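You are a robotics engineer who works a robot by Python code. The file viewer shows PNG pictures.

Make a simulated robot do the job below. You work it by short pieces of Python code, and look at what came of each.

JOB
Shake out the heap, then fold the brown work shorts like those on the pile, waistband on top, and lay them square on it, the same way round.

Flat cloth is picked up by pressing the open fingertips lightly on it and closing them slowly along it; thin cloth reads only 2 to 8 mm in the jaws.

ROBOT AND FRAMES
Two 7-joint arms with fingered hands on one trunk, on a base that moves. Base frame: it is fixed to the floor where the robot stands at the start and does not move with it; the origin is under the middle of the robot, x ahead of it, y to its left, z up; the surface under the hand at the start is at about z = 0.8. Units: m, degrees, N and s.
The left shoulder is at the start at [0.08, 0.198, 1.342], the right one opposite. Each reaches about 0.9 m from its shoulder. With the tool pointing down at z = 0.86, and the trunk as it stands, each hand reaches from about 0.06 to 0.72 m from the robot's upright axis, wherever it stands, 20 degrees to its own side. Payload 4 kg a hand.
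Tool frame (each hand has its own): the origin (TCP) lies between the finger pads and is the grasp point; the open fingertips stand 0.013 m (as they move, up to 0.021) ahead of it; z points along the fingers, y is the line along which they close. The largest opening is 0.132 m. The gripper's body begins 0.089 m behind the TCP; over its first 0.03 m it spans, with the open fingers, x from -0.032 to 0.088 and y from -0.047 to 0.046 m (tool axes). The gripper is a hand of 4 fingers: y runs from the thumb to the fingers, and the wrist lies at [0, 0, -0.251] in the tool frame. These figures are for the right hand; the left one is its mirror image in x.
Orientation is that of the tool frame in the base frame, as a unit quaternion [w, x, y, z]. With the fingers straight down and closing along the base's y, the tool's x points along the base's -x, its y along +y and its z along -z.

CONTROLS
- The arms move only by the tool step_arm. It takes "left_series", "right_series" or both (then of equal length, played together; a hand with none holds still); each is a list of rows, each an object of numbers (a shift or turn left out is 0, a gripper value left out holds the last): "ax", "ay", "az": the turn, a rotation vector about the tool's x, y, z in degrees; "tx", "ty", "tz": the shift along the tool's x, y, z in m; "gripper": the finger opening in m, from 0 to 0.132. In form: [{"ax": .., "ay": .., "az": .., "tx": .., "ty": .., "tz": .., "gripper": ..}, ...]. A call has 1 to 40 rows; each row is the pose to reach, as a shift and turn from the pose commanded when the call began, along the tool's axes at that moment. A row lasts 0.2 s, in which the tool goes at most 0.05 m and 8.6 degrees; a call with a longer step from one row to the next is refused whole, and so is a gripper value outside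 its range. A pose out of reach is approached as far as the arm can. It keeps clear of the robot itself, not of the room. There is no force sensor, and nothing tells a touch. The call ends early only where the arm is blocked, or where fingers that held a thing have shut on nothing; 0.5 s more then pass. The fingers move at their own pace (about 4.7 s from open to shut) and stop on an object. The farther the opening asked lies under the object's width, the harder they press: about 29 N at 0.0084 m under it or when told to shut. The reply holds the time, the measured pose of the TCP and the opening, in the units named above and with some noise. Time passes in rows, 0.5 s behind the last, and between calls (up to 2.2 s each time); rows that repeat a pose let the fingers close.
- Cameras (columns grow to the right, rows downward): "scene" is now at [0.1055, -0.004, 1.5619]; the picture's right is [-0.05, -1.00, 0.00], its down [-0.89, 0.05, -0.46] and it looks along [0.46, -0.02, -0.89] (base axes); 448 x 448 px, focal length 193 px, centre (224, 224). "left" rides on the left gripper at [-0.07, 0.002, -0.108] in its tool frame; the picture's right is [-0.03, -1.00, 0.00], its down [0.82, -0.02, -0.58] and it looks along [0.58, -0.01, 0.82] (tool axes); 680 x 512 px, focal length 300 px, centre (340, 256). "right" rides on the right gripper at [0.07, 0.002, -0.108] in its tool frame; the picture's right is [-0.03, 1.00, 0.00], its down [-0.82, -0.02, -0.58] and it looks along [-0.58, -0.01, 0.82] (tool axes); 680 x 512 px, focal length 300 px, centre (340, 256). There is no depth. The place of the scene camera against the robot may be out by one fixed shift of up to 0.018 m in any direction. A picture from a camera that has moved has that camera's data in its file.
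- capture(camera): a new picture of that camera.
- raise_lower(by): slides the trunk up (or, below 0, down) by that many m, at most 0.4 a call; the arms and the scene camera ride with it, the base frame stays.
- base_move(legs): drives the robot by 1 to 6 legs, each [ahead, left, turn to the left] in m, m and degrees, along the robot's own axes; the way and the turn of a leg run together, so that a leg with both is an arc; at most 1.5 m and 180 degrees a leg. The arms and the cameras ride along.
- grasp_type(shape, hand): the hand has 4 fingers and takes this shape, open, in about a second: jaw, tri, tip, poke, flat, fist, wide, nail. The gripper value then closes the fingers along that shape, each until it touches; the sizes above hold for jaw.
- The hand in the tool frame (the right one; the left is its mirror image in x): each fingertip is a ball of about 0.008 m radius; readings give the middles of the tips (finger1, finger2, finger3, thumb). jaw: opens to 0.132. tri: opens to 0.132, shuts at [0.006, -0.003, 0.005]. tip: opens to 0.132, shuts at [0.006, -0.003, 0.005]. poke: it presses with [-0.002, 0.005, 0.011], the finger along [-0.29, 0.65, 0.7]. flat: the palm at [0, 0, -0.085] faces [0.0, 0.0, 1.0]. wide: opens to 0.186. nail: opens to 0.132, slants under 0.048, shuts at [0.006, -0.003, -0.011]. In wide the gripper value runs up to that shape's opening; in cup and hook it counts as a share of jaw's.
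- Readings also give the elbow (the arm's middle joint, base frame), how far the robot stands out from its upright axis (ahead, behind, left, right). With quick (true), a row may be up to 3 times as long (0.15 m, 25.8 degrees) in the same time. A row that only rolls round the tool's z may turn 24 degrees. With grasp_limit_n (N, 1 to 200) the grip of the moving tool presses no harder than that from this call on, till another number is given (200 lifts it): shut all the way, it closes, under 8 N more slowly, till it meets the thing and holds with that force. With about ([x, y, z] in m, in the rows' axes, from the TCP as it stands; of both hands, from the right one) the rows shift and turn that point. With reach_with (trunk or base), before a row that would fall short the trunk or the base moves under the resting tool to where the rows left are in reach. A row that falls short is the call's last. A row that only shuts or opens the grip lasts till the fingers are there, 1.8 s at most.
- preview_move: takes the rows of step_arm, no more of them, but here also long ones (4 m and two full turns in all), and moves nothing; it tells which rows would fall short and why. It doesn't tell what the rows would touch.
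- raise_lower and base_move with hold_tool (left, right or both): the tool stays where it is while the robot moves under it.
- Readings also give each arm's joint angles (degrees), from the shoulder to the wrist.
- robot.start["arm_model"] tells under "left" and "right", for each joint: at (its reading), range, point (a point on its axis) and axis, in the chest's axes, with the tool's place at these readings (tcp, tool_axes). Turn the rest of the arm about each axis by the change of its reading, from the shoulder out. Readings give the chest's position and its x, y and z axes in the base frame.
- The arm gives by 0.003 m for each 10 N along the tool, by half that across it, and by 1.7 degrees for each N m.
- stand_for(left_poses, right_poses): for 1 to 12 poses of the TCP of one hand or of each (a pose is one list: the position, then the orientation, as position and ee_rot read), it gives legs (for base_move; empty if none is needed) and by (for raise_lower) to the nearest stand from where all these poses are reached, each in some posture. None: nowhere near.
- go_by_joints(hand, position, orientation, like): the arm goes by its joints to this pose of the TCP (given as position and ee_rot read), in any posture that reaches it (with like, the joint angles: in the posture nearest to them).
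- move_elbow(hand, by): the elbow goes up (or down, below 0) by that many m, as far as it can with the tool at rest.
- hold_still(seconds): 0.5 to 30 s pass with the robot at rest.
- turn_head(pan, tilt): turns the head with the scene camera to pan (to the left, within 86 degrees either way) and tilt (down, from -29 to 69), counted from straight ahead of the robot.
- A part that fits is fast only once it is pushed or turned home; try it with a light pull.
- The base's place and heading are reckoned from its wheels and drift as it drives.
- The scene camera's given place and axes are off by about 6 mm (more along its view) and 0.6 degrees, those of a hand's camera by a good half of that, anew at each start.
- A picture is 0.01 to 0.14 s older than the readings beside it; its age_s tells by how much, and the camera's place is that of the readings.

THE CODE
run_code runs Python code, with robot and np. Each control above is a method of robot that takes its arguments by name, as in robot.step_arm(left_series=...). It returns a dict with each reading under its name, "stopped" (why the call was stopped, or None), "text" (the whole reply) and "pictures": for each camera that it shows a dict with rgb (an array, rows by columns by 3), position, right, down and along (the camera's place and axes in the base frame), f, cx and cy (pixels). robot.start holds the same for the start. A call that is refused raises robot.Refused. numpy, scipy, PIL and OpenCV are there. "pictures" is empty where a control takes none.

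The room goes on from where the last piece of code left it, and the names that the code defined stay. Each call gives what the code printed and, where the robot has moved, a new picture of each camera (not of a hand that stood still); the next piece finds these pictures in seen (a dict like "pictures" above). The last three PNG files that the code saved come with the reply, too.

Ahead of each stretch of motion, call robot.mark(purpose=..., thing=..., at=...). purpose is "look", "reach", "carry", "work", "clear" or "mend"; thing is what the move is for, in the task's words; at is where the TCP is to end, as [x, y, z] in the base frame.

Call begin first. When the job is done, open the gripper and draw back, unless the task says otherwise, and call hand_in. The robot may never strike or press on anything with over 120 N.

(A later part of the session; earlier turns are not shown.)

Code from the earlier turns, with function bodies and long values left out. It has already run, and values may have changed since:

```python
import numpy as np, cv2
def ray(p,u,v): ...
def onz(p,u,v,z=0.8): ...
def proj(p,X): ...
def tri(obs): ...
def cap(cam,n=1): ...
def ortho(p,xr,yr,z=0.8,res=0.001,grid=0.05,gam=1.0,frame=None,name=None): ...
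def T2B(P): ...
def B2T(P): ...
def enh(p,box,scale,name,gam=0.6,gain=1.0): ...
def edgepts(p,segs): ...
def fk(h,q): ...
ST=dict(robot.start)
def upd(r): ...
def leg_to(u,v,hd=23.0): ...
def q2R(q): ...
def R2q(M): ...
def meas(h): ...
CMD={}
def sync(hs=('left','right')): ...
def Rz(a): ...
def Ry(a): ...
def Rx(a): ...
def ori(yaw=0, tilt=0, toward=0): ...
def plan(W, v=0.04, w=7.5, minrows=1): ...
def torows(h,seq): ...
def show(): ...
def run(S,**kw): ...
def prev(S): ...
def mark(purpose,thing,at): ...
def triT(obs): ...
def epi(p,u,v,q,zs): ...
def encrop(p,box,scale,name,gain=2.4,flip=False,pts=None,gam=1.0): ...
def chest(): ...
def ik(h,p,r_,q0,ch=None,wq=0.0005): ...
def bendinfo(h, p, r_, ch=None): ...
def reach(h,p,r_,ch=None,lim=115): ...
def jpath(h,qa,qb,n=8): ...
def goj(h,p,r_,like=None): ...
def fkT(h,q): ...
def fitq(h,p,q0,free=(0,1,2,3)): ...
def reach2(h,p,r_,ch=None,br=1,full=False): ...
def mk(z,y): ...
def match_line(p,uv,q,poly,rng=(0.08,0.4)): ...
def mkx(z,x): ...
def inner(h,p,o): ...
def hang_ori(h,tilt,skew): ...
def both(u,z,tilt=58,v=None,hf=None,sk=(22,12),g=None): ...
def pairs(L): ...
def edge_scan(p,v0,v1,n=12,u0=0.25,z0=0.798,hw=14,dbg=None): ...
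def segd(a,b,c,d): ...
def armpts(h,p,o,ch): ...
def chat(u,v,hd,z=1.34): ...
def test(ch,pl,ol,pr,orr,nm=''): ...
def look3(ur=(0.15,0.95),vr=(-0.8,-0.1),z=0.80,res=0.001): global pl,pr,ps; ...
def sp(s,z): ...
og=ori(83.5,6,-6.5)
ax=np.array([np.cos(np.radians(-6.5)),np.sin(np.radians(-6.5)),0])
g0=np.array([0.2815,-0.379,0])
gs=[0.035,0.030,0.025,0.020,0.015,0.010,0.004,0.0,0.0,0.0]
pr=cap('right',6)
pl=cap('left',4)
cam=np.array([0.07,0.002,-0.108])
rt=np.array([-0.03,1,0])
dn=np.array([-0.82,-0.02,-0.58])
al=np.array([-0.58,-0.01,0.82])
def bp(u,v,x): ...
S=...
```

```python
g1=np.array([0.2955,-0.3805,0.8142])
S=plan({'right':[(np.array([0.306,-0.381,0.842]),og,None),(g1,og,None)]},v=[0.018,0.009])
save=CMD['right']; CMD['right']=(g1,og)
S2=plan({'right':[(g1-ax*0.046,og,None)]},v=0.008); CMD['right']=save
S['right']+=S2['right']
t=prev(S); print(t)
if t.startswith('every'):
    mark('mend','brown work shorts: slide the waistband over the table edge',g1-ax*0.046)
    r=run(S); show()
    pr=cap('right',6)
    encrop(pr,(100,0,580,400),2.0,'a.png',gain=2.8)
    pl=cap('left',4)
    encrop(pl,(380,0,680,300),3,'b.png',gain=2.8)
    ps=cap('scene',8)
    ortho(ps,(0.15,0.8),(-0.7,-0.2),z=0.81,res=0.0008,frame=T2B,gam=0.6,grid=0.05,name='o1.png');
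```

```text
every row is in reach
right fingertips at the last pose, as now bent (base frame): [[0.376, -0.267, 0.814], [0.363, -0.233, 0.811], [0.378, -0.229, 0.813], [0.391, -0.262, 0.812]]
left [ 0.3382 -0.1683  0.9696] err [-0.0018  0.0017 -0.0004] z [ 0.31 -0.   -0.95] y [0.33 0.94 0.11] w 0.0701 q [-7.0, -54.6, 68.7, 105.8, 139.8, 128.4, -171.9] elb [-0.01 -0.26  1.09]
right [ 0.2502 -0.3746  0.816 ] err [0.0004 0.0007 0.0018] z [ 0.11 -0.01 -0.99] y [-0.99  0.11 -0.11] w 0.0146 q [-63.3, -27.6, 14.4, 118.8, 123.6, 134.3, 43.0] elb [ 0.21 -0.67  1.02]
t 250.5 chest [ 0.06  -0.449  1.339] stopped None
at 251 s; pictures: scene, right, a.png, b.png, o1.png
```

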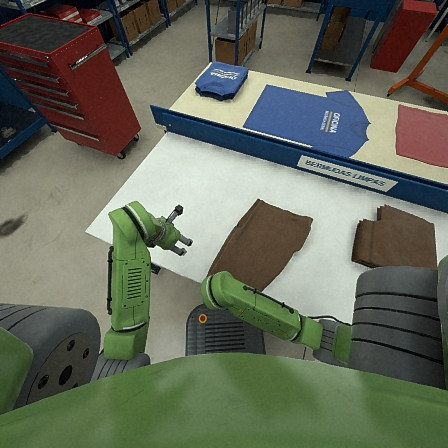

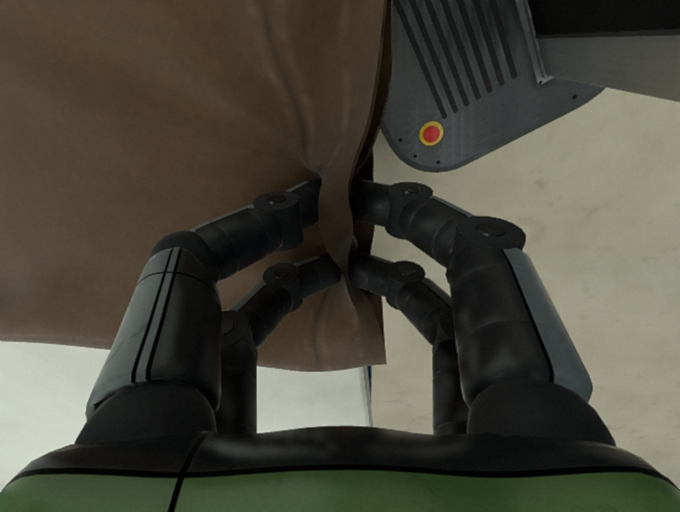

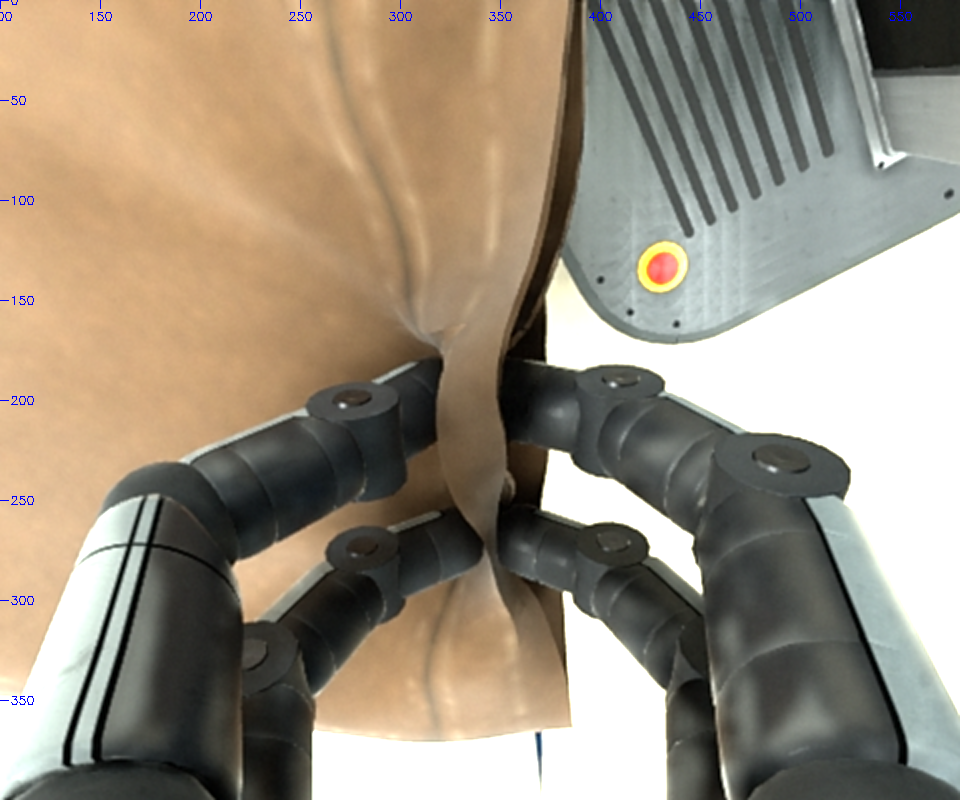

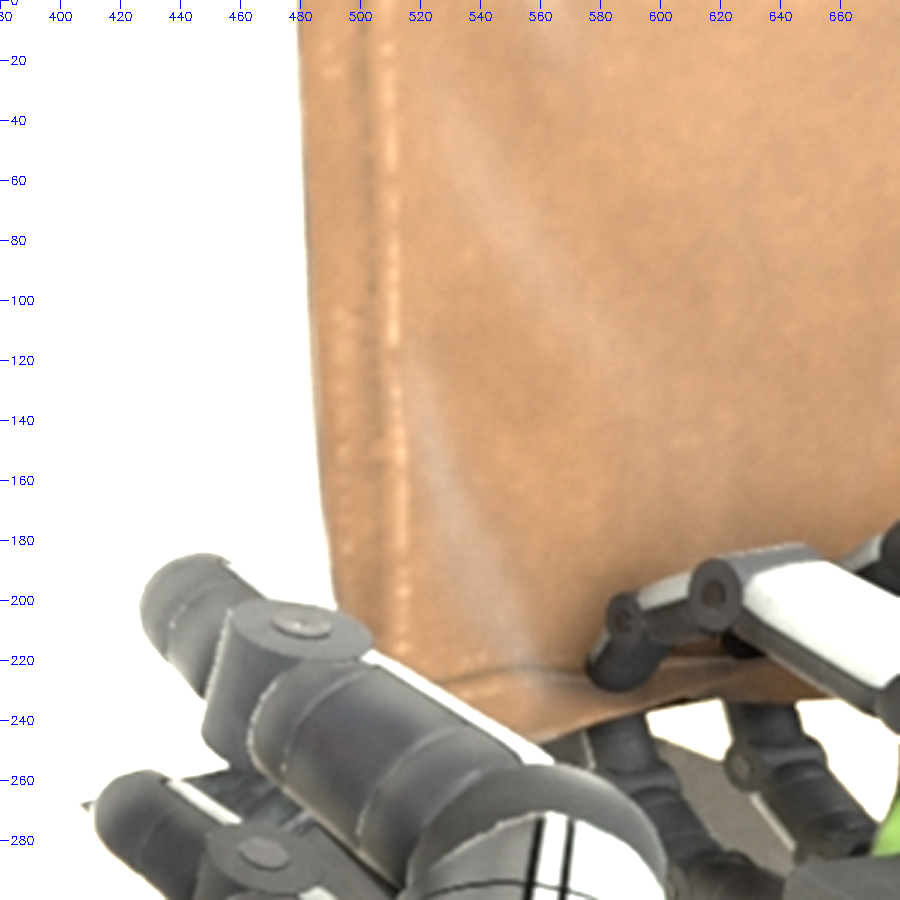

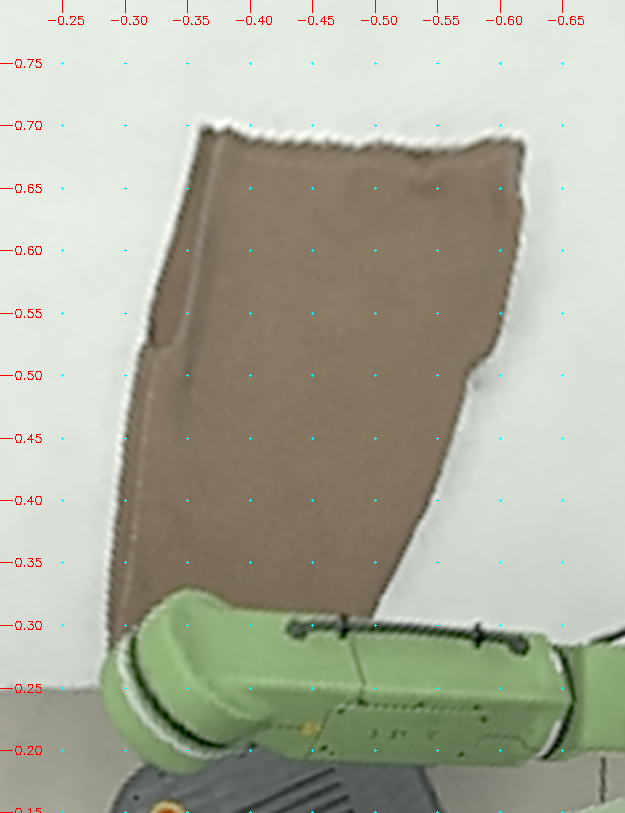

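```python
def byfar(Fu,Fz,tilt,op,v0=-0.3755,yaw=83.5):
    o=ori(yaw,tilt,yaw-90); h=op/2+0.008
    F=np.array([Fu,v0+(Fu-0.259)*np.tan(np.radians(yaw-90)),Fz])
    p_=F+o[:,1]*h-o[:,2]*0.005
    return p_,o,F+o[:,1]*2*h
rows=[]
for i in range(1,12):
    f=min(i/10,1); s=f*f*(3-2*f); op=min(0.065,0.0056*i+0.003)
    p_,o,N=byfar(0.259+0.021*f,0.813+0.023*(1-(1-f)**2),6+16*s,op)
    rows.append((p_,o,0.065)); print(np.round(p_,3),np.round(N,3))
S={'right':rows}
t=prev(S); print(t)
if t.startswith('every'):
    mark('mend','brown work shorts: regrip the waistband with all layers',rows[-1][0])
    r=run(S); show()
    pr=cap('right',6)
    encrop(pr,(100,0,580,400),2.0,'a.png',gain=2.8)
    pl=cap('left',4)
    encrop(pl,(430,80,680,380),3,'b.png',gain=2.8)
    ortho(pr,(0.16,0.36),(-0.5,-0.24),z=0.806,res=0.0003,frame=T2B,gam=0.5,grid=0.02,name='o2.png');
```

```text
[ 0.248 -0.374  0.821] [ 0.237 -0.373  0.815]
[ 0.248 -0.374  0.824] [ 0.233 -0.373  0.817]
[ 0.247 -0.374  0.827] [ 0.23  -0.372  0.819]
[ 0.246 -0.374  0.828] [ 0.227 -0.372  0.819]
[ 0.246 -0.374  0.829] [ 0.224 -0.372  0.819]
[ 0.245 -0.374  0.83 ] [ 0.221 -0.371  0.817]
[ 0.245 -0.374  0.829] [ 0.219 -0.371  0.815]
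[ 0.244 -0.374  0.829] [ 0.216 -0.371  0.813]
[ 0.244 -0.374  0.828] [ 0.214 -0.37   0.81 ]
[ 0.244 -0.374  0.827] [ 0.211 -0.37   0.808]
[ 0.241 -0.373  0.826] [ 0.206 -0.369  0.806]
every row is in reach
right fingertips at the last pose, as now bent (base frame): [[0.367, -0.269, 0.823], [0.355, -0.235, 0.82], [0.37, -0.23, 0.828], [0.383, -0.264, 0.827]]
left [ 0.3381 -0.1681  0.9697] err [-0.0019  0.0019 -0.0003] z [ 0.31 -0.   -0.95] y [0.33 0.94 0.11] w 0.0701 q [-7.0, -54.6, 68.7, 105.8, 139.8, 128.5, -171.9] elb [-0.01 -0.26  1.09]
right [ 0.2404 -0.3733  0.8256] err [-0.0007  0.0002  0.0001] z [ 0.37 -0.04 -0.93] y [-0.92  0.1  -0.37] w 0.0658 q [-81.6, -26.8, 18.6, 112.6, 99.9, 145.7, 47.8] elb [ 0.23 -0.66  1.02]
t 253.3 chest [ 0.06  -0.449  1.339] stopped None
at 253 s; pictures: scene, right, a.png, b.png, o2.png
```

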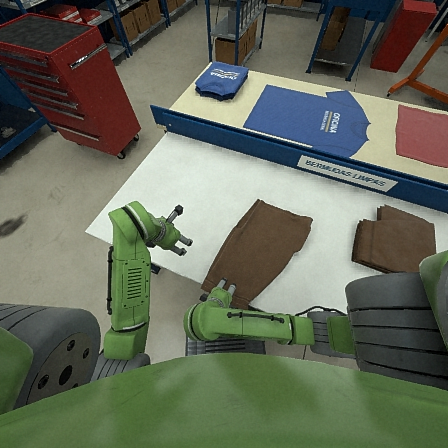

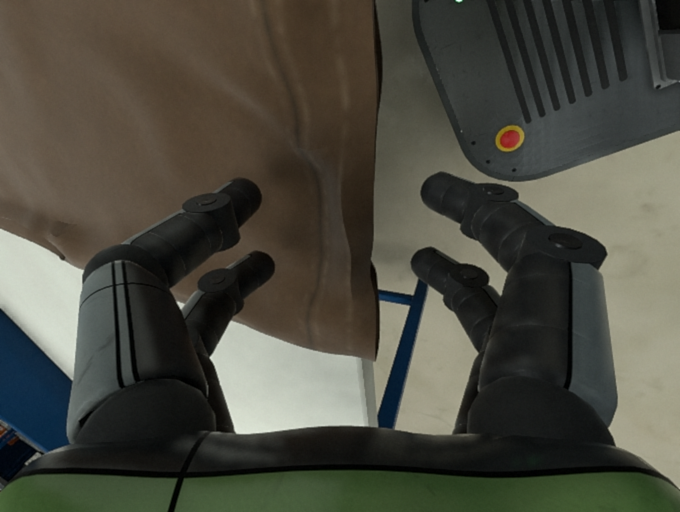

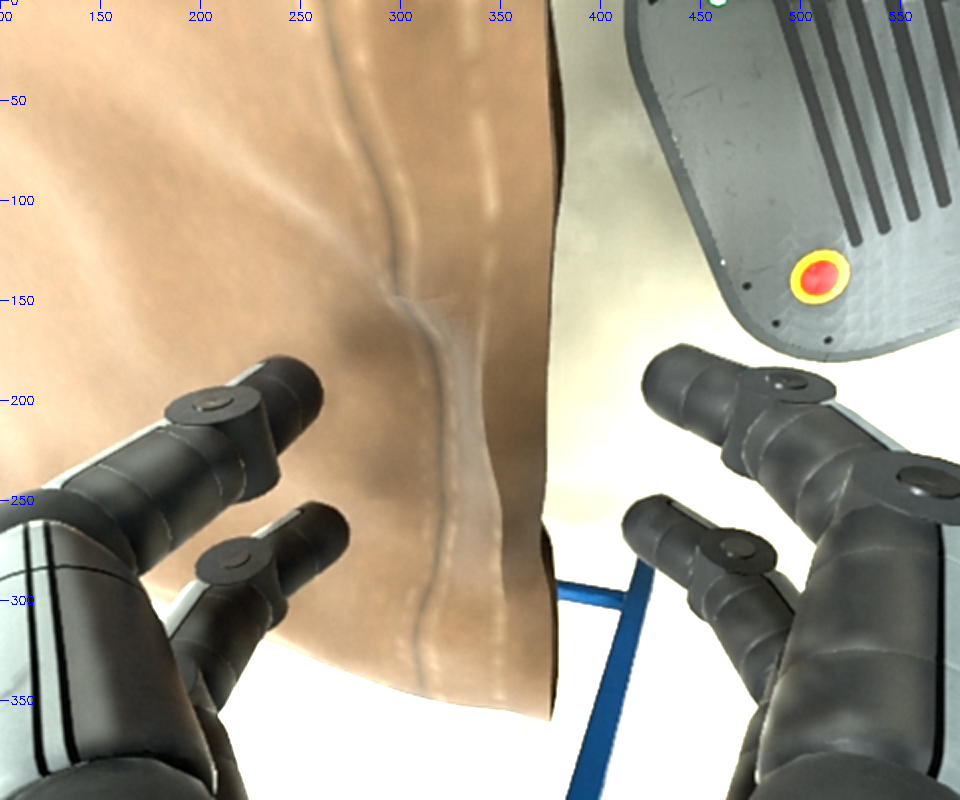

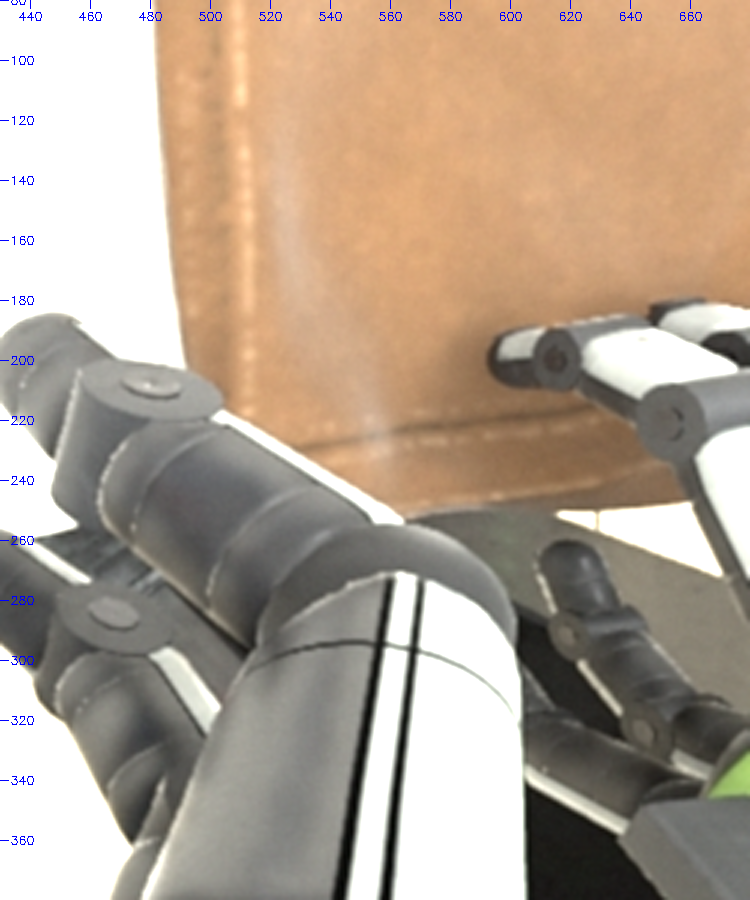

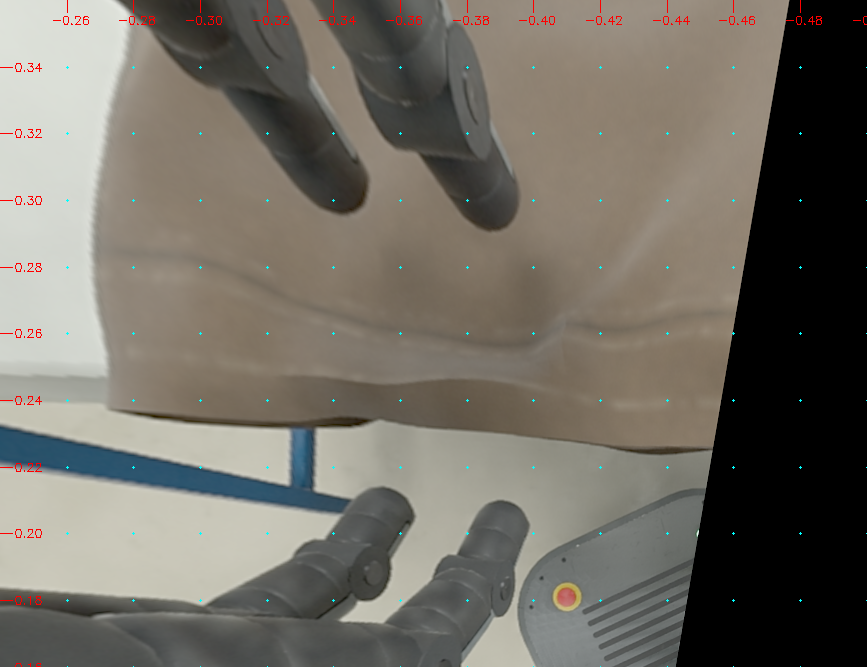

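```python
rows=[]
for f in (0.35,0.7,0.9,1.0):
    p_,o,N=byfar(0.280+0.002*f,0.836-0.0212*f,22+3*f,0.065); rows.append((p_,o,0.065)); print(np.round(p_,3),np.round(N,3))
ops=[0.060,0.055,0.050,0.045,0.040,0.035,0.030,0.025,0.020,0.015,0.010,0.005,0,0,0]
for op in ops:
    ope=max(op,0.006); f=(0.065-ope)/0.059
    Fu=0.282-0.026*f**1.3; Fz=0.8148+0.004*max(0,(f-0.6)/0.4)
    p_,o,N=byfar(Fu,Fz,25,ope); rows.append((p_,o,op)); print(op,np.round(p_,3),np.round(N,3),'edge clearance',round(np.hypot(0.251-N[0],max(N[2]-0.8,0))-0.008,4))
S={'right':rows}
t=prev(S); print(t)
if t.startswith('every'):
    mark('reach','brown work shorts: waistband',rows[-1][0])
    r=run(S); show()
    print(ST['right_fingertips'])
    pr=cap('right',6)
    encrop(pr,(100,0,580,400),2.0,'a.png',gain=2.8)
    pl=cap('left',4)
    encrop(pl,(430,80,680,380),3,'b.png',gain=2.8)
```

```text
[ 0.242 -0.374  0.817] [ 0.207 -0.37   0.797]
[ 0.243 -0.374  0.809] [ 0.208 -0.37   0.788]
[ 0.243 -0.374  0.805] [ 0.209 -0.37   0.783]
[ 0.243 -0.374  0.802] [ 0.209 -0.37   0.781]
0.06 [ 0.245 -0.374  0.803] [ 0.213 -0.37   0.783] edge clearance 0.0305
0.055 [ 0.245 -0.374  0.804] [ 0.215 -0.371  0.785] edge clearance 0.0275
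0.05 [ 0.246 -0.374  0.805] [ 0.218 -0.371  0.787] edge clearance 0.0248
0.045 [ 0.246 -0.374  0.806] [ 0.221 -0.371  0.789] edge clearance 0.0223
0.04 [ 0.246 -0.374  0.807] [ 0.223 -0.371  0.791] edge clearance 0.0199
0.035 [ 0.246 -0.374  0.809] [ 0.225 -0.372  0.793] edge clearance 0.0177
0.03 [ 0.246 -0.374  0.81 ] [ 0.227 -0.372  0.795] edge clearance 0.0156
0.025 [ 0.246 -0.374  0.811] [ 0.229 -0.372  0.798] edge clearance 0.0136
0.02 [ 0.245 -0.374  0.813] [ 0.231 -0.372  0.801] edge clearance 0.0117
0.015 [ 0.245 -0.374  0.815] [ 0.233 -0.373  0.804] edge clearance 0.0104
0.01 [ 0.244 -0.374  0.817] [ 0.235 -0.373  0.807] edge clearance 0.0097
0.005 [ 0.244 -0.374  0.819] [ 0.236 -0.373  0.81 ] edge clearance 0.0096
0 [ 0.244 -0.374  0.819] [ 0.236 -0.373  0.81 ] edge clearance 0.0096
0 [ 0.244 -0.374  0.819] [ 0.236 -0.373  0.81 ] edge clearance 0.0096
0 [ 0.244 -0.374  0.819] [ 0.236 -0.373  0.81 ] edge clearance 0.0096
every row is in reach
right fingertips at the last pose, as now bent (base frame): [[0.342, -0.276, 0.797], [0.332, -0.242, 0.797], [0.403, -0.22, 0.832], [0.413, -0.255, 0.831]]
left [ 0.3381 -0.1682  0.9697] err [-0.0019  0.0018 -0.0003] z [ 0.31 -0.   -0.95] y [0.33 0.94 0.11] w 0.0701 q [-7.0, -54.6, 68.7, 105.8, 139.8, 128.5, -171.9] elb [-0.01 -0.26  1.09]
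right [ 0.2439 -0.3731  0.8189] err [-0.0001  0.0007  0.0002] z [ 0.42 -0.05 -0.91] y [-0.9   0.1  -0.43] w 0.015 q [-83.6, -25.6, 17.9, 110.0, 97.0, 145.9, 49.2] elb [ 0.23 -0.65  1.02]
t 257.6 chest [ 0.06  -0.449  1.339] stopped None
[[0.0178, 0.0046, 0.0003], [-0.0189, 0.0066, 0.0009], [-0.0178, -0.0114, 0.0029], [0.0194, -0.0115, 0.0029]]
at 258 s; pictures: scene, right, a.png, b.png
```

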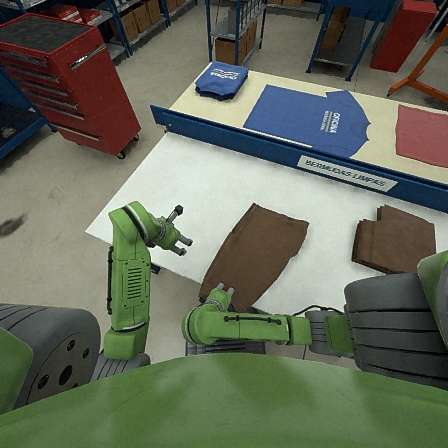

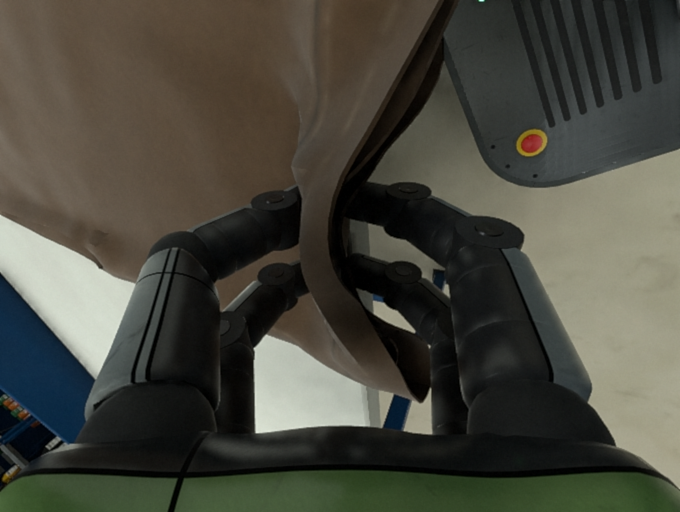

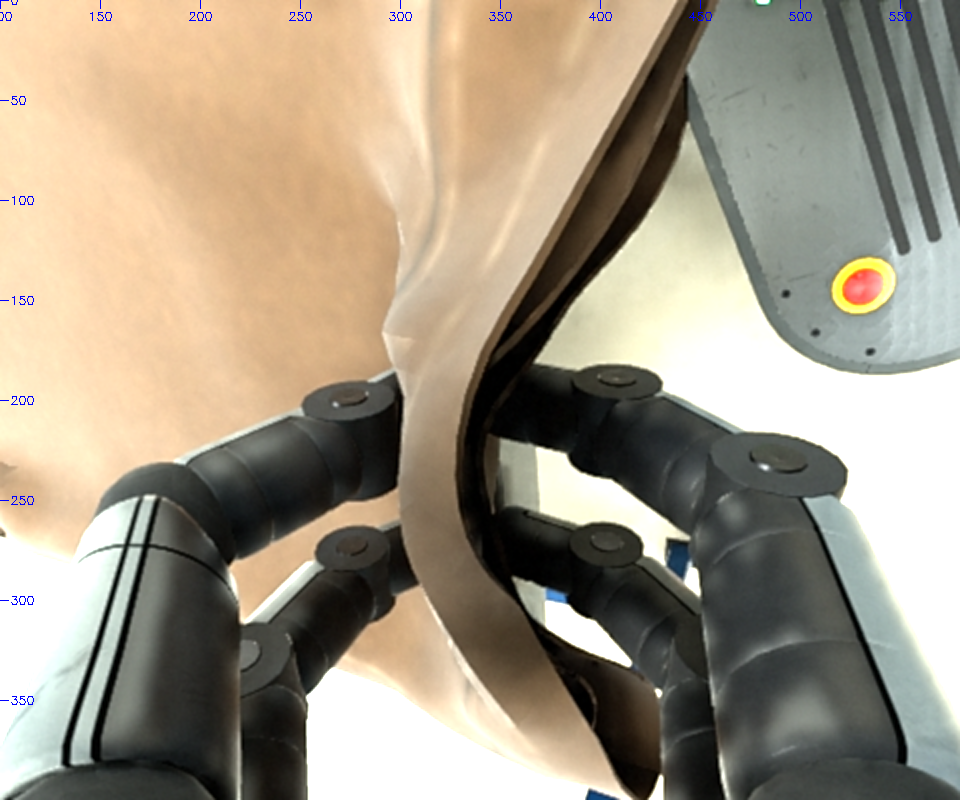

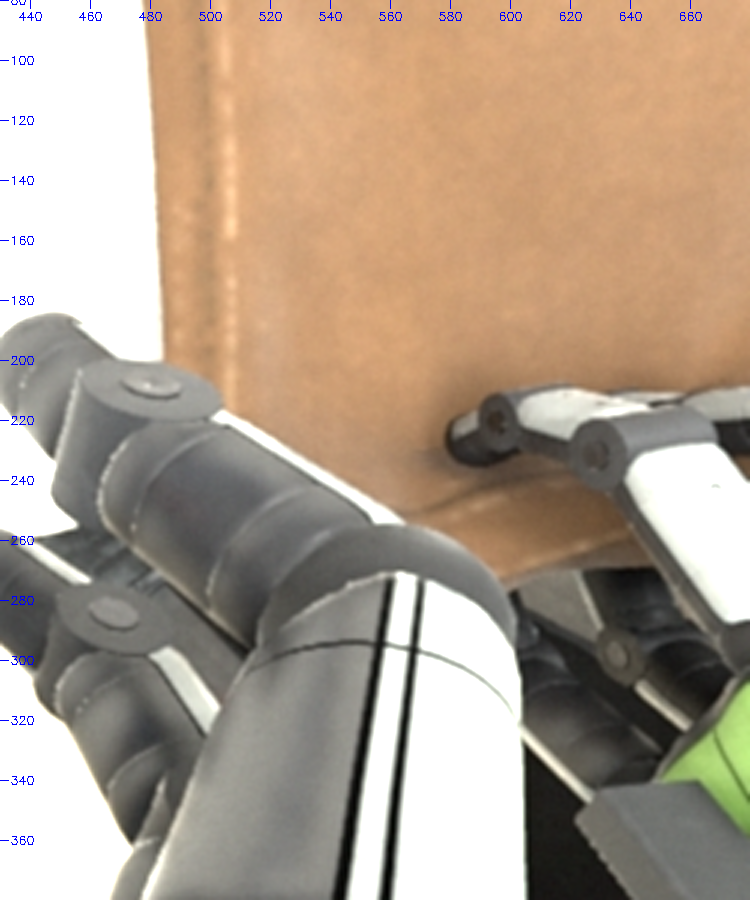

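```python
ps=cap('scene',8)
ortho(ps,(0.15,0.8),(-0.7,-0.2),z=0.81,res=0.0008,frame=T2B,gam=0.6,grid=0.05,name='o1.png');
path=[((0.244,-0.373,0.819),25),((0.23,-0.375,0.92),18),((0.18,-0.375,0.985),18),((0.28,-0.375,1.035),20),((0.40,-0.378,0.97),12),((0.505,-0.38,0.845),8),((0.53,-0.38,0.85),10)]
for bu in (-0.12,-0.15,-0.18):
  for bv in (-0.32,-0.36,-0.40):
    for z in (1.34,1.38):
      ch=chat(bu,bv,0,z)
      m=[reach2('right',np.array(p_),ori(88,t_,0),ch,full=True) for p_,t_ in path]
      g=[reach2('left',np.array((0.24,-0.335,0.81)),ori(90,28,0),ch),reach2('right',np.array((0.24,-0.535,0.81)),ori(90,28,0),ch)]
      print(bu,bv,z,[float(x['m']) for x in m],[float(x['d']) for x in m][2::3],np.round(g))
```

```text
-0.12 -0.32 1.34 [30.1, 31.1, 15.6, 16.2, 29.2, 21.9, 19.6] [0.233, 0.584] [37.  4.]
-0.12 -0.32 1.38 [27.0, 33.4, 23.0, 25.5, 34.5, 16.7, 14.9] [0.256, 0.602] [34.  1.]
-0.12 -0.36 1.34 [34.1, 31.5, 16.7, 15.5, 30.4, 21.1, 18.8] [0.26, 0.595] [34. 11.]
-0.12 -0.36 1.38 [30.7, 38.2, 23.5, 24.8, 35.2, 16.2, 14.1] [0.28, 0.612] [31.  8.]
-0.12 -0.4 1.34 [37.1, 32.9, 19.2, 15.4, 32.2, 19.8, 17.8] [0.289, 0.608] [29. 19.]
-0.12 -0.4 1.38 [33.5, 39.3, 25.1, 24.4, 35.6, 14.9, 12.7] [0.307, 0.625] [27. 16.]
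-0.15 -0.32 1.34 [28.9, 33.4, 18.8, 17.8, 32.1, 18.1, 15.6] [0.253, 0.61] [35.  6.]
-0.15 -0.32 1.38 [25.4, 36.3, 25.6, 26.5, 34.5, 13.0, 10.1] [0.274, 0.627] [32.  2.]
-0.15 -0.36 1.34 [32.5, 34.5, 20.1, 17.7, 33.8, 17.2, 14.4] [0.277, 0.62] [32. 11.]
-0.15 -0.36 1.38 [28.8, 39.1, 26.0, 25.9, 34.9, 11.6, -99.0] [0.296, 0.637] [28.  8.]
-0.15 -0.4 1.34 [35.6, 36.0, 20.8, 18.0, 35.4, 15.2, 11.1] [0.305, 0.633] [27. 18.]
-0.15 -0.4 1.38 [31.5, 39.9, 27.6, 25.9, 35.4, -99.0, -99.0] [0.323, 0.65] [24. 15.]
-0.18 -0.32 1.34 [27.7, 36.1, 21.3, 19.6, 34.2, 13.1, -99.0] [0.274, 0.637] [33.  7.]
-0.18 -0.32 1.38 [23.9, 36.4, 28.0, 27.5, 34.2, -99.0, -99.0] [0.293, 0.654] [30.  3.]
-0.18 -0.36 1.34 [30.9, 37.1, 23.0, 19.9, 34.9, 9.4, -99.0] [0.297, 0.647] [30. 12.]
-0.18 -0.36 1.38 [27.0, 38.6, 28.6, 27.7, 34.9, -99.0, -99.0] [0.315, 0.663] [27.  9.]
-0.18 -0.4 1.34 [33.7, 37.9, 22.4, 20.5, 35.3, -99.0, -99.0] [0.323, 0.659] [26. 17.]
-0.18 -0.4 1.38 [29.7, 39.5, 30.9, 28.4, 35.3, -99.0, -99.0] [0.34, 0.675] [23. 14.]
at 258 s; pictures: o1.png
```

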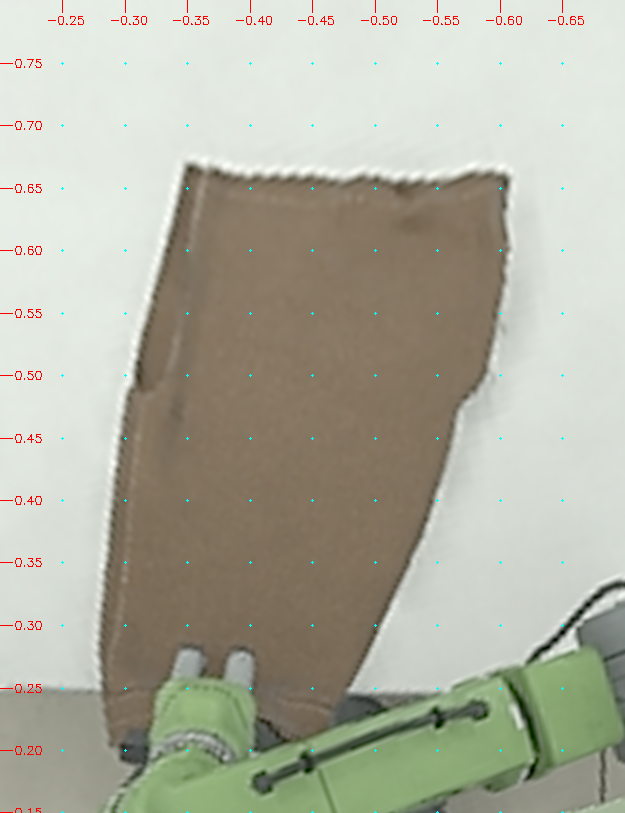

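```python
leg=leg_to(-0.135,-0.405,23.0); print(leg)
mark('work','brown work shorts: fold waistband over the legs',CMD['right'][0])
r=upd(robot.base_move(legs=[leg],hold_tool='both')); sync(); show()
print(ST['robot x, y, heading'],np.round(B2T([*ST['robot x, y, heading'][:2],0]),3))
ps=cap('scene',8)
ortho(ps,(0.1,1.0),(-1.25,-0.15),z=0.81,res=0.0012,frame=T2B,gam=0.6,grid=0.05,name='o1.png');
```

```text
[-0.1784088924931301, 0.08884915423800396, -24.9]
left [ 0.335  -0.1652  0.9692] err [0. 0. 0.] z [ 0.31 -0.   -0.95] y [0.32 0.94 0.1 ] w 0.0701 q [6.3, -33.5, 68.8, 85.6, 135.7, 129.1, -162.1] elb [-0.02 -0.2   1.08]
right [ 0.2413 -0.371   0.8183] err [0. 0. 0.] z [ 0.42 -0.05 -0.91] y [-0.9   0.1  -0.42] w 0.0142 q [-51.4, -13.6, 14.5, 102.9, 123.5, 109.6, 20.3] elb [-0.05 -0.6   1.01]
t 262.4 chest [-0.133 -0.4    1.339] stopped None
[0.0345, -0.4227, 23.2] [-0.133 -0.403  0.   ]
at 262 s; pictures: scene, right, left, o1.png
```

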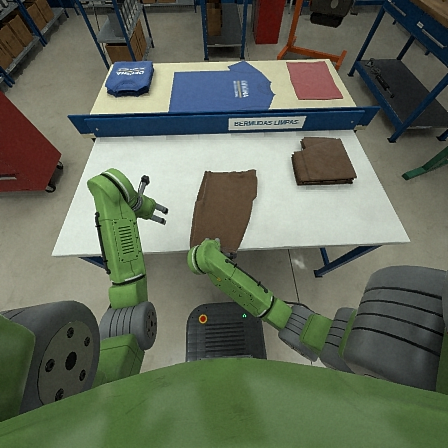

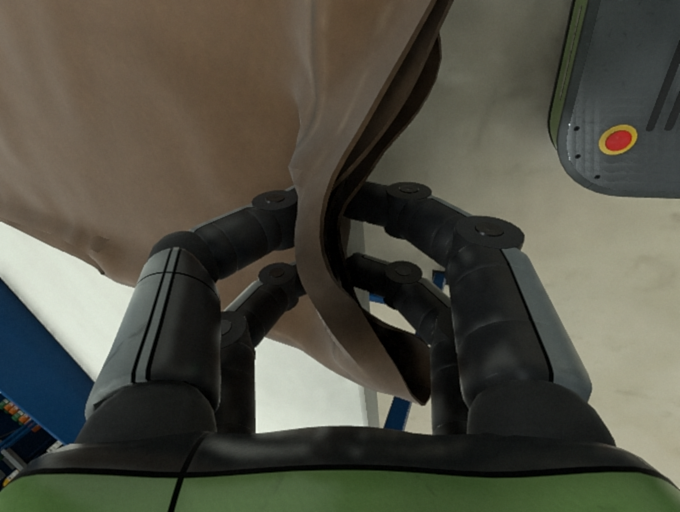

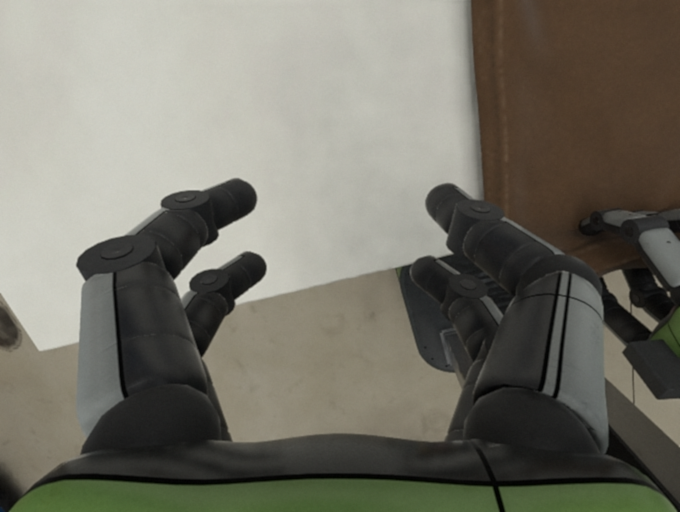

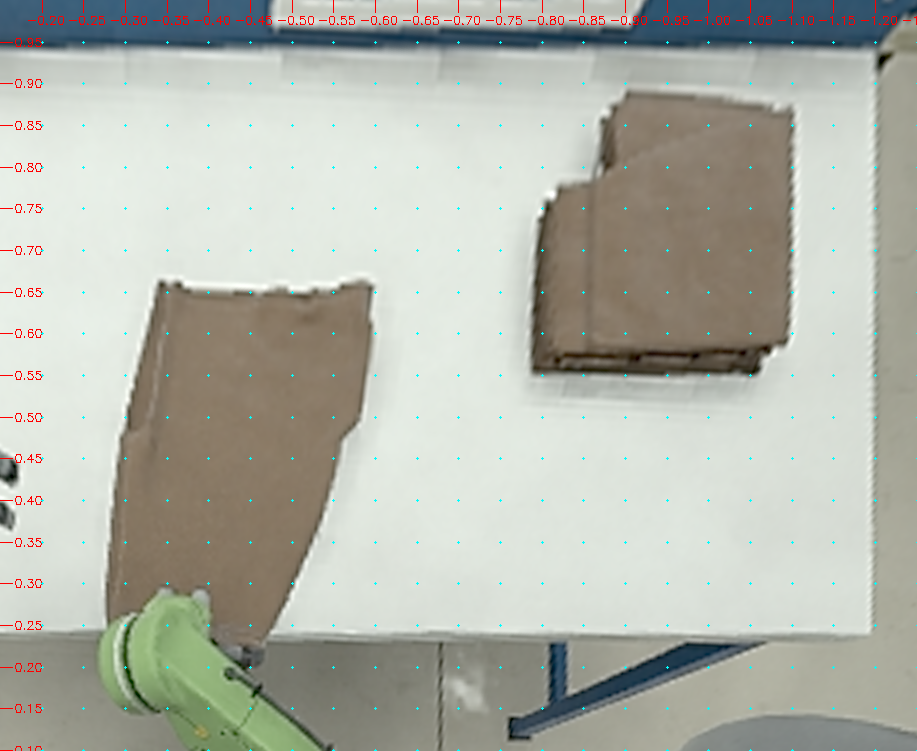

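```python
ps=cap('scene',16); PILE_B=ps
encrop(ps,(282,128,366,196),12,'a.png',gain=2.6)
ortho(ps,(0.5,0.92),(-1.14,-0.72),z=0.842,res=0.0005,frame=T2B,gam=0.55,grid=0.05,name='o1.png');
ortho(ps,(-0.6,1.3),(-2.4,-0.5),z=0.0,res=0.002,frame=T2B,gam=0.7,grid=0.2,name='o2.png');
print(np.round(B2T(ps['position']),3))
```

```text
[-0.028 -0.403  1.56 ]
at 262 s; pictures: a.png, o1.png, o2.png
```

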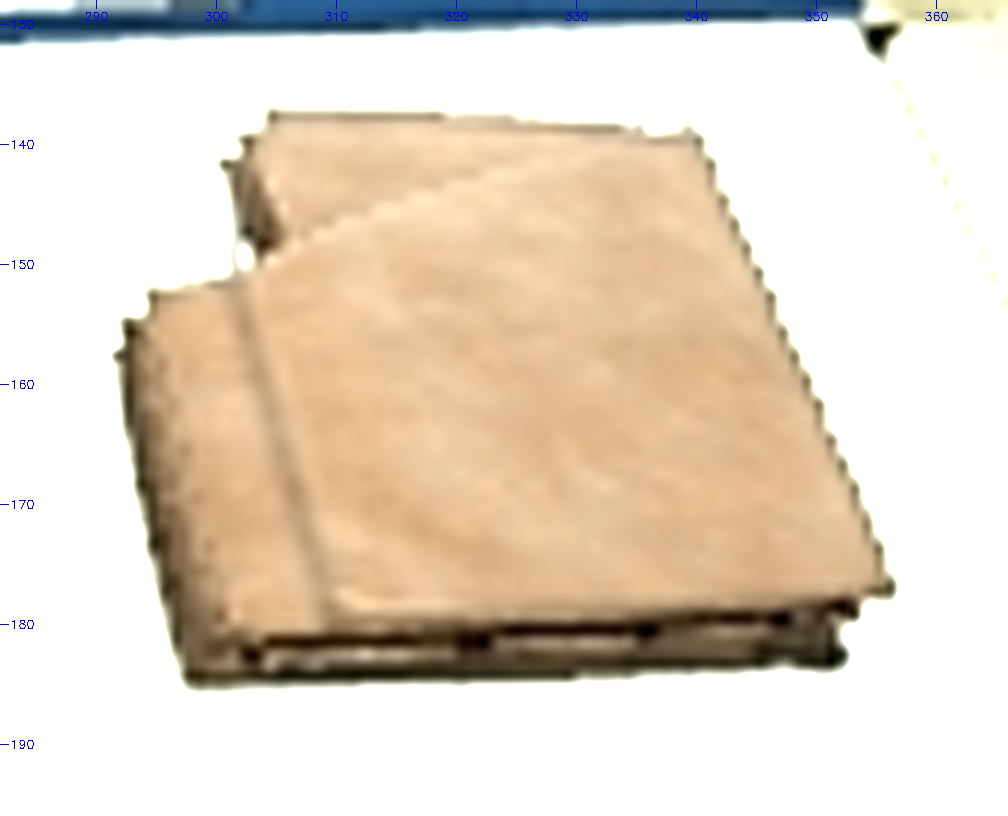

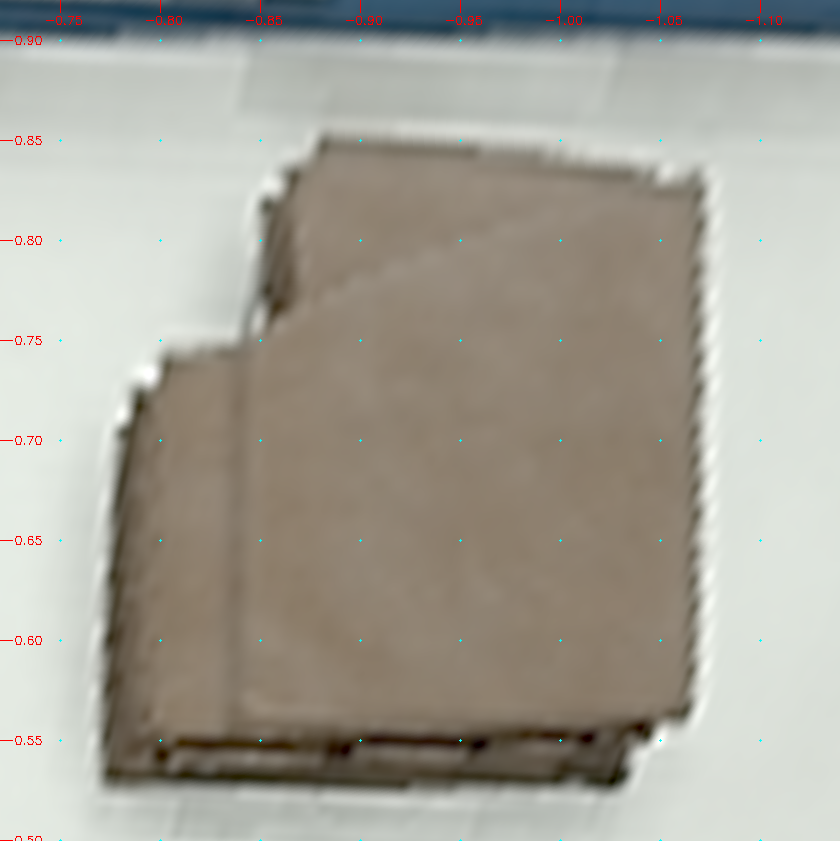

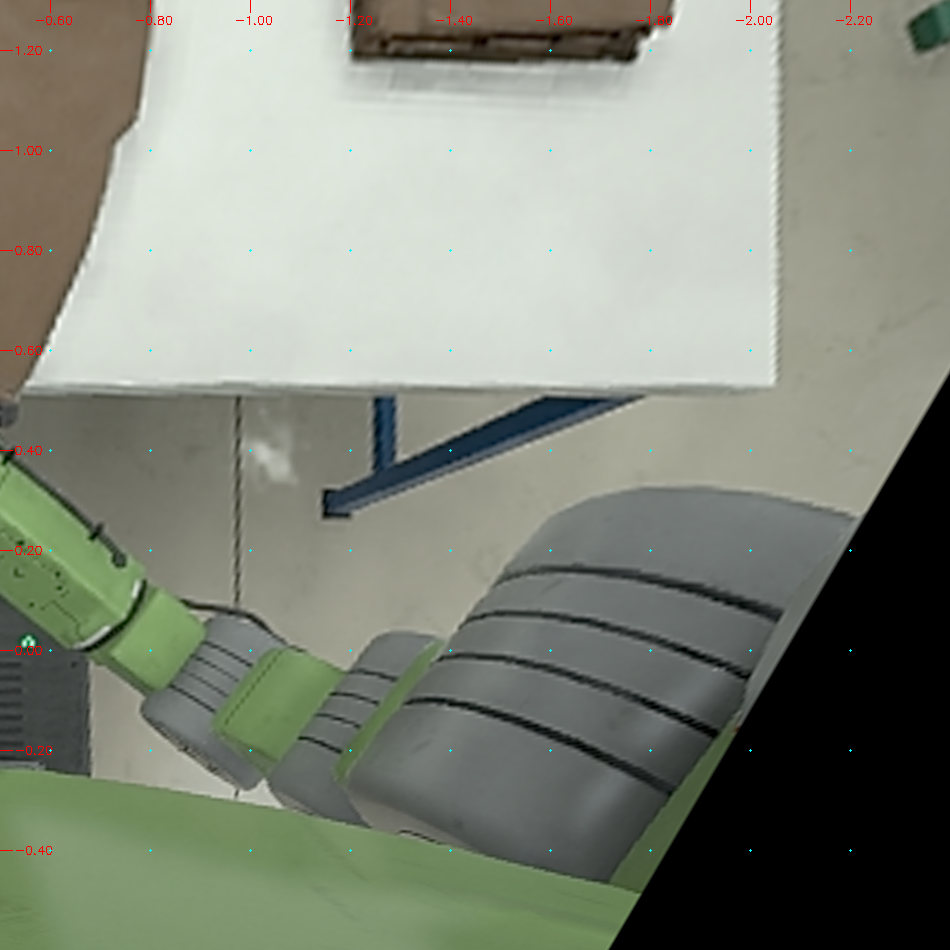

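```python
W={'right':[((0.24,-0.371,0.87),ori(84,22,-5),None),((0.215,-0.372,0.95),ori(86,18,-3),None),((0.165,-0.372,0.992),ori(88,17,0),None)]}
for w in W['right']: test(chest(),CMD['left'][0],CMD['left'][1],w[0],w[1])
S=plan(W,v=[0.018,0.022,0.016],w=6)
print(len(S['right']))
t=prev(S); print(t)
if t.startswith('every'):
    mark('work','brown work shorts: fold waistband over the legs',(0.50,-0.38,0.845))
    r=run(S); show()
    ps=cap('scene',8)
    ortho(ps,(0.1,0.7),(-0.7,-0.15),z=0.81,res=0.0008,frame=T2B,gam=0.6,grid=0.05,name='o1.png');
    encrop(ps,(170,170,280,290),7,'c.png',gain=2.2)
    pl=cap('left',4); encrop(pl,(340,0,680,400),2.2,'b.png',gain=2.6)
```

```text
L 30.7 1.07 [   7.  -43.   84.   74.  142.  119. -157.] wristL [ 0.39  0.23 -0.13] R 43.1 1.03 0.389 [-49. -21.  33.  99. 121. 121.  10.] clear 0.192
 L 30.7 1.07 [   7.  -43.   84.   74.  142.  119. -157.] wristL [ 0.39  0.23 -0.13] R 28.2 1.08 0.334 [-50. -38.  67.  88. 115. 135.  -2.] clear 0.189
 L 30.7 1.07 [   7.  -43.   84.   74.  142.  119. -157.] wristL [ 0.39  0.23 -0.13] R 16.8 1.1 0.289 [-57. -49.  79.  91. 106. 146.  -6.] clear 0.188
11
every row is in reach
right fingertips at the last pose, as now bent (base frame): [[0.299, -0.298, 0.991], [0.284, -0.265, 0.99], [0.3, -0.259, 0.993], [0.313, -0.293, 0.992]]
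left [ 0.3351 -0.1653  0.9693] err [ 0.0001 -0.      0.0001] z [ 0.31 -0.   -0.95] y [0.32 0.94 0.1 ] w 0.0701 q [6.3, -33.5, 68.8, 85.6, 135.7, 129.1, -162.1] elb [-0.02 -0.2   1.08]
right [ 0.1654 -0.3722  0.9925] err [ 0.0004 -0.0002  0.0005] z [ 0.29 -0.   -0.96] y [-0.96  0.04 -0.29] w 0.014 q [-57.0, -36.8, 63.3, 102.2, 88.5, 164.9, -24.6] elb [-0.05 -0.59  1.07]
t 265.2 chest [-0.133 -0.401  1.339] stopped None
at 265 s; pictures: scene, right, o1.png, c.png, b.png
```

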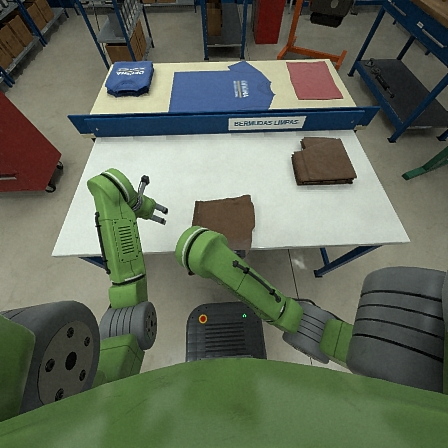

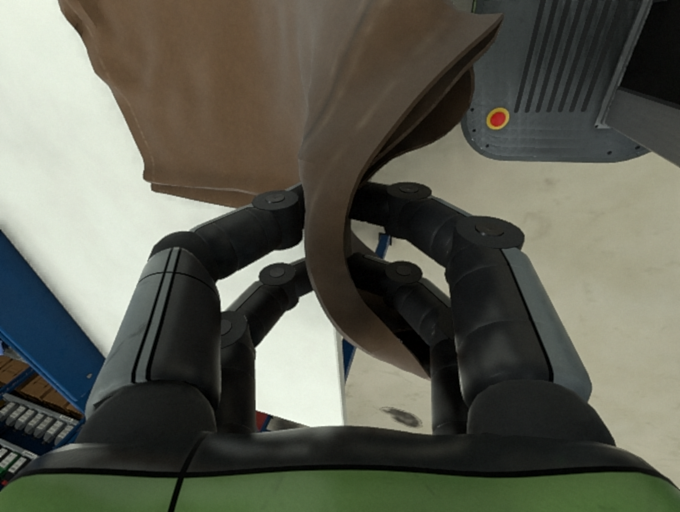

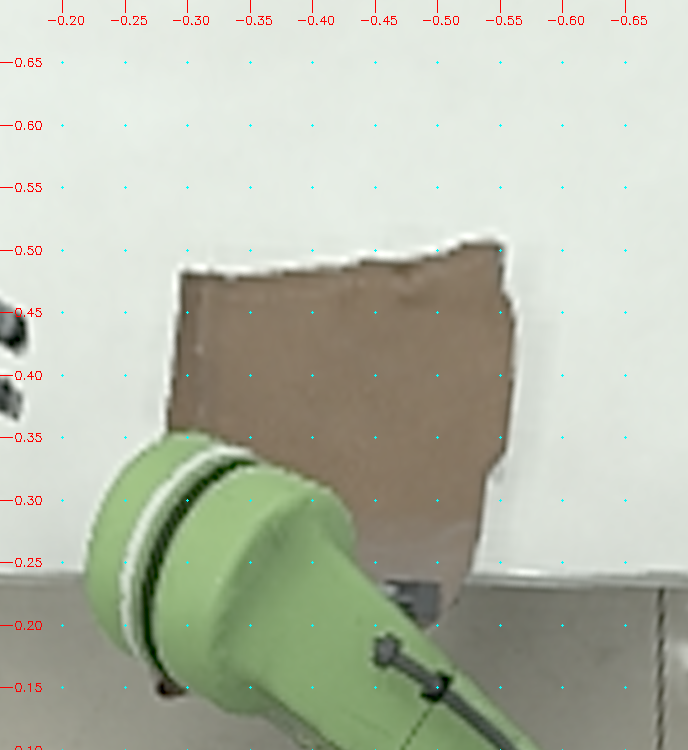

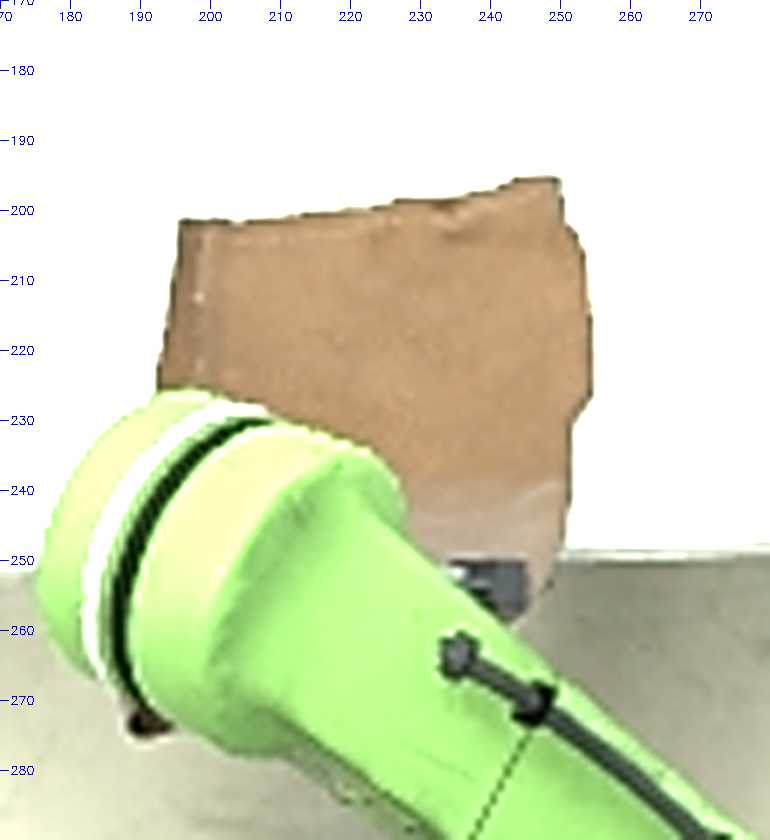

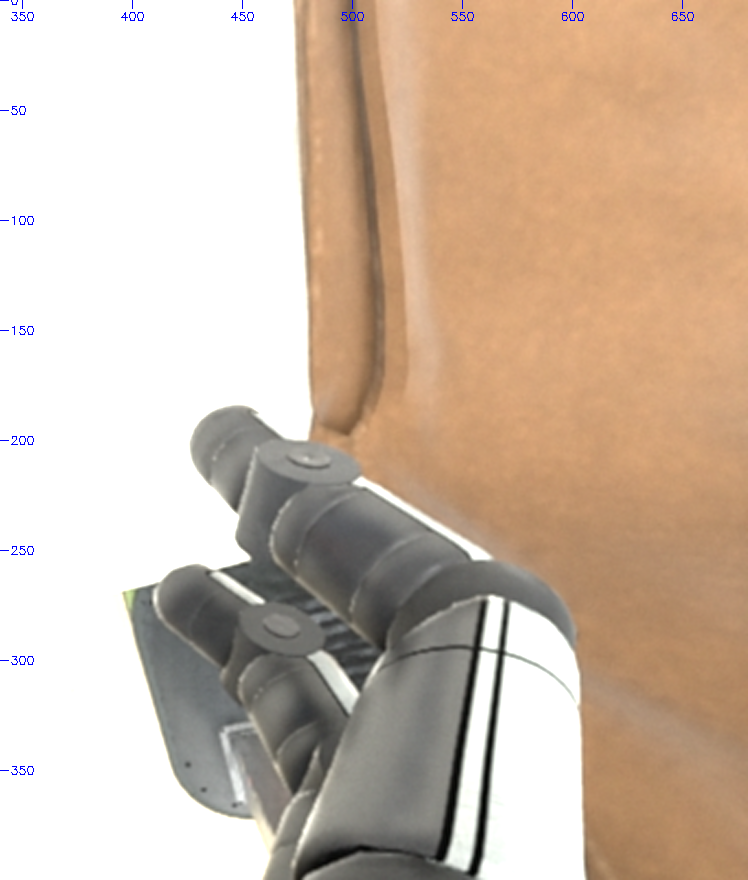

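```python
W={'right':[((0.24,-0.370,1.018),ori(90,24,5),None),((0.315,-0.368,1.022),ori(92,24,8),None),((0.405,-0.365,0.972),ori(92,16,12),None),((0.478,-0.363,0.902),ori(92,12,18),None),((0.522,-0.361,0.850),ori(92,12,22),None)]}
for w in W['right']: test(chest(),CMD['left'][0],CMD['left'][1],w[0],w[1])
S=plan(W,v=[0.025,0.028,0.028,0.024,0.016],w=6)
print(len(S['right']))
t=prev(S); print(t)
print(np.round(CMD['left'][0],3))
```

```text
L 30.7 1.07 [   7.  -43.   84.   74.  142.  119. -157.] wristL [ 0.39  0.23 -0.13] R 23.2 1.09 0.305 [-49. -38.  75.  90. 110. 139. -12.] clear 0.199
 L 30.7 1.07 [   7.  -43.   84.   74.  142.  119. -157.] wristL [ 0.39  0.23 -0.13] R 27.3 1.09 0.355 [-39. -24.  70.  81. 118. 134. -19.] clear 0.203
 L 30.7 1.07 [   7.  -43.   84.   74.  142.  119. -157.] wristL [ 0.39  0.23 -0.13] R 34.9 1.1 0.465 [-29.   0.  56.  61. 130. 127. -20.] clear 0.212
 L 30.7 1.07 [   7.  -43.   84.   74.  142.  119. -157.] wristL [ 0.39  0.23 -0.13] R 25.3 1.09 0.563 [-24.  40.  -8.  76. 139. 118. -18.] clear 0.24
 L 30.7 1.07 [   7.  -43.   84.   74.  142.  119. -157.] wristL [ 0.39  0.23 -0.13] R 12.5 1.13 0.62 [-22.  49.  -9.  50. 151.  95.  -8.] clear 0.262
19
every row is in reach
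right fingertips at the last pose, as now bent (base frame): [[0.624, -0.147, 0.848], [0.607, -0.116, 0.85], [0.623, -0.108, 0.851], [0.638, -0.142, 0.848]]
[ 0.335 -0.165  0.969]
at 265 s; pictures: scene
```

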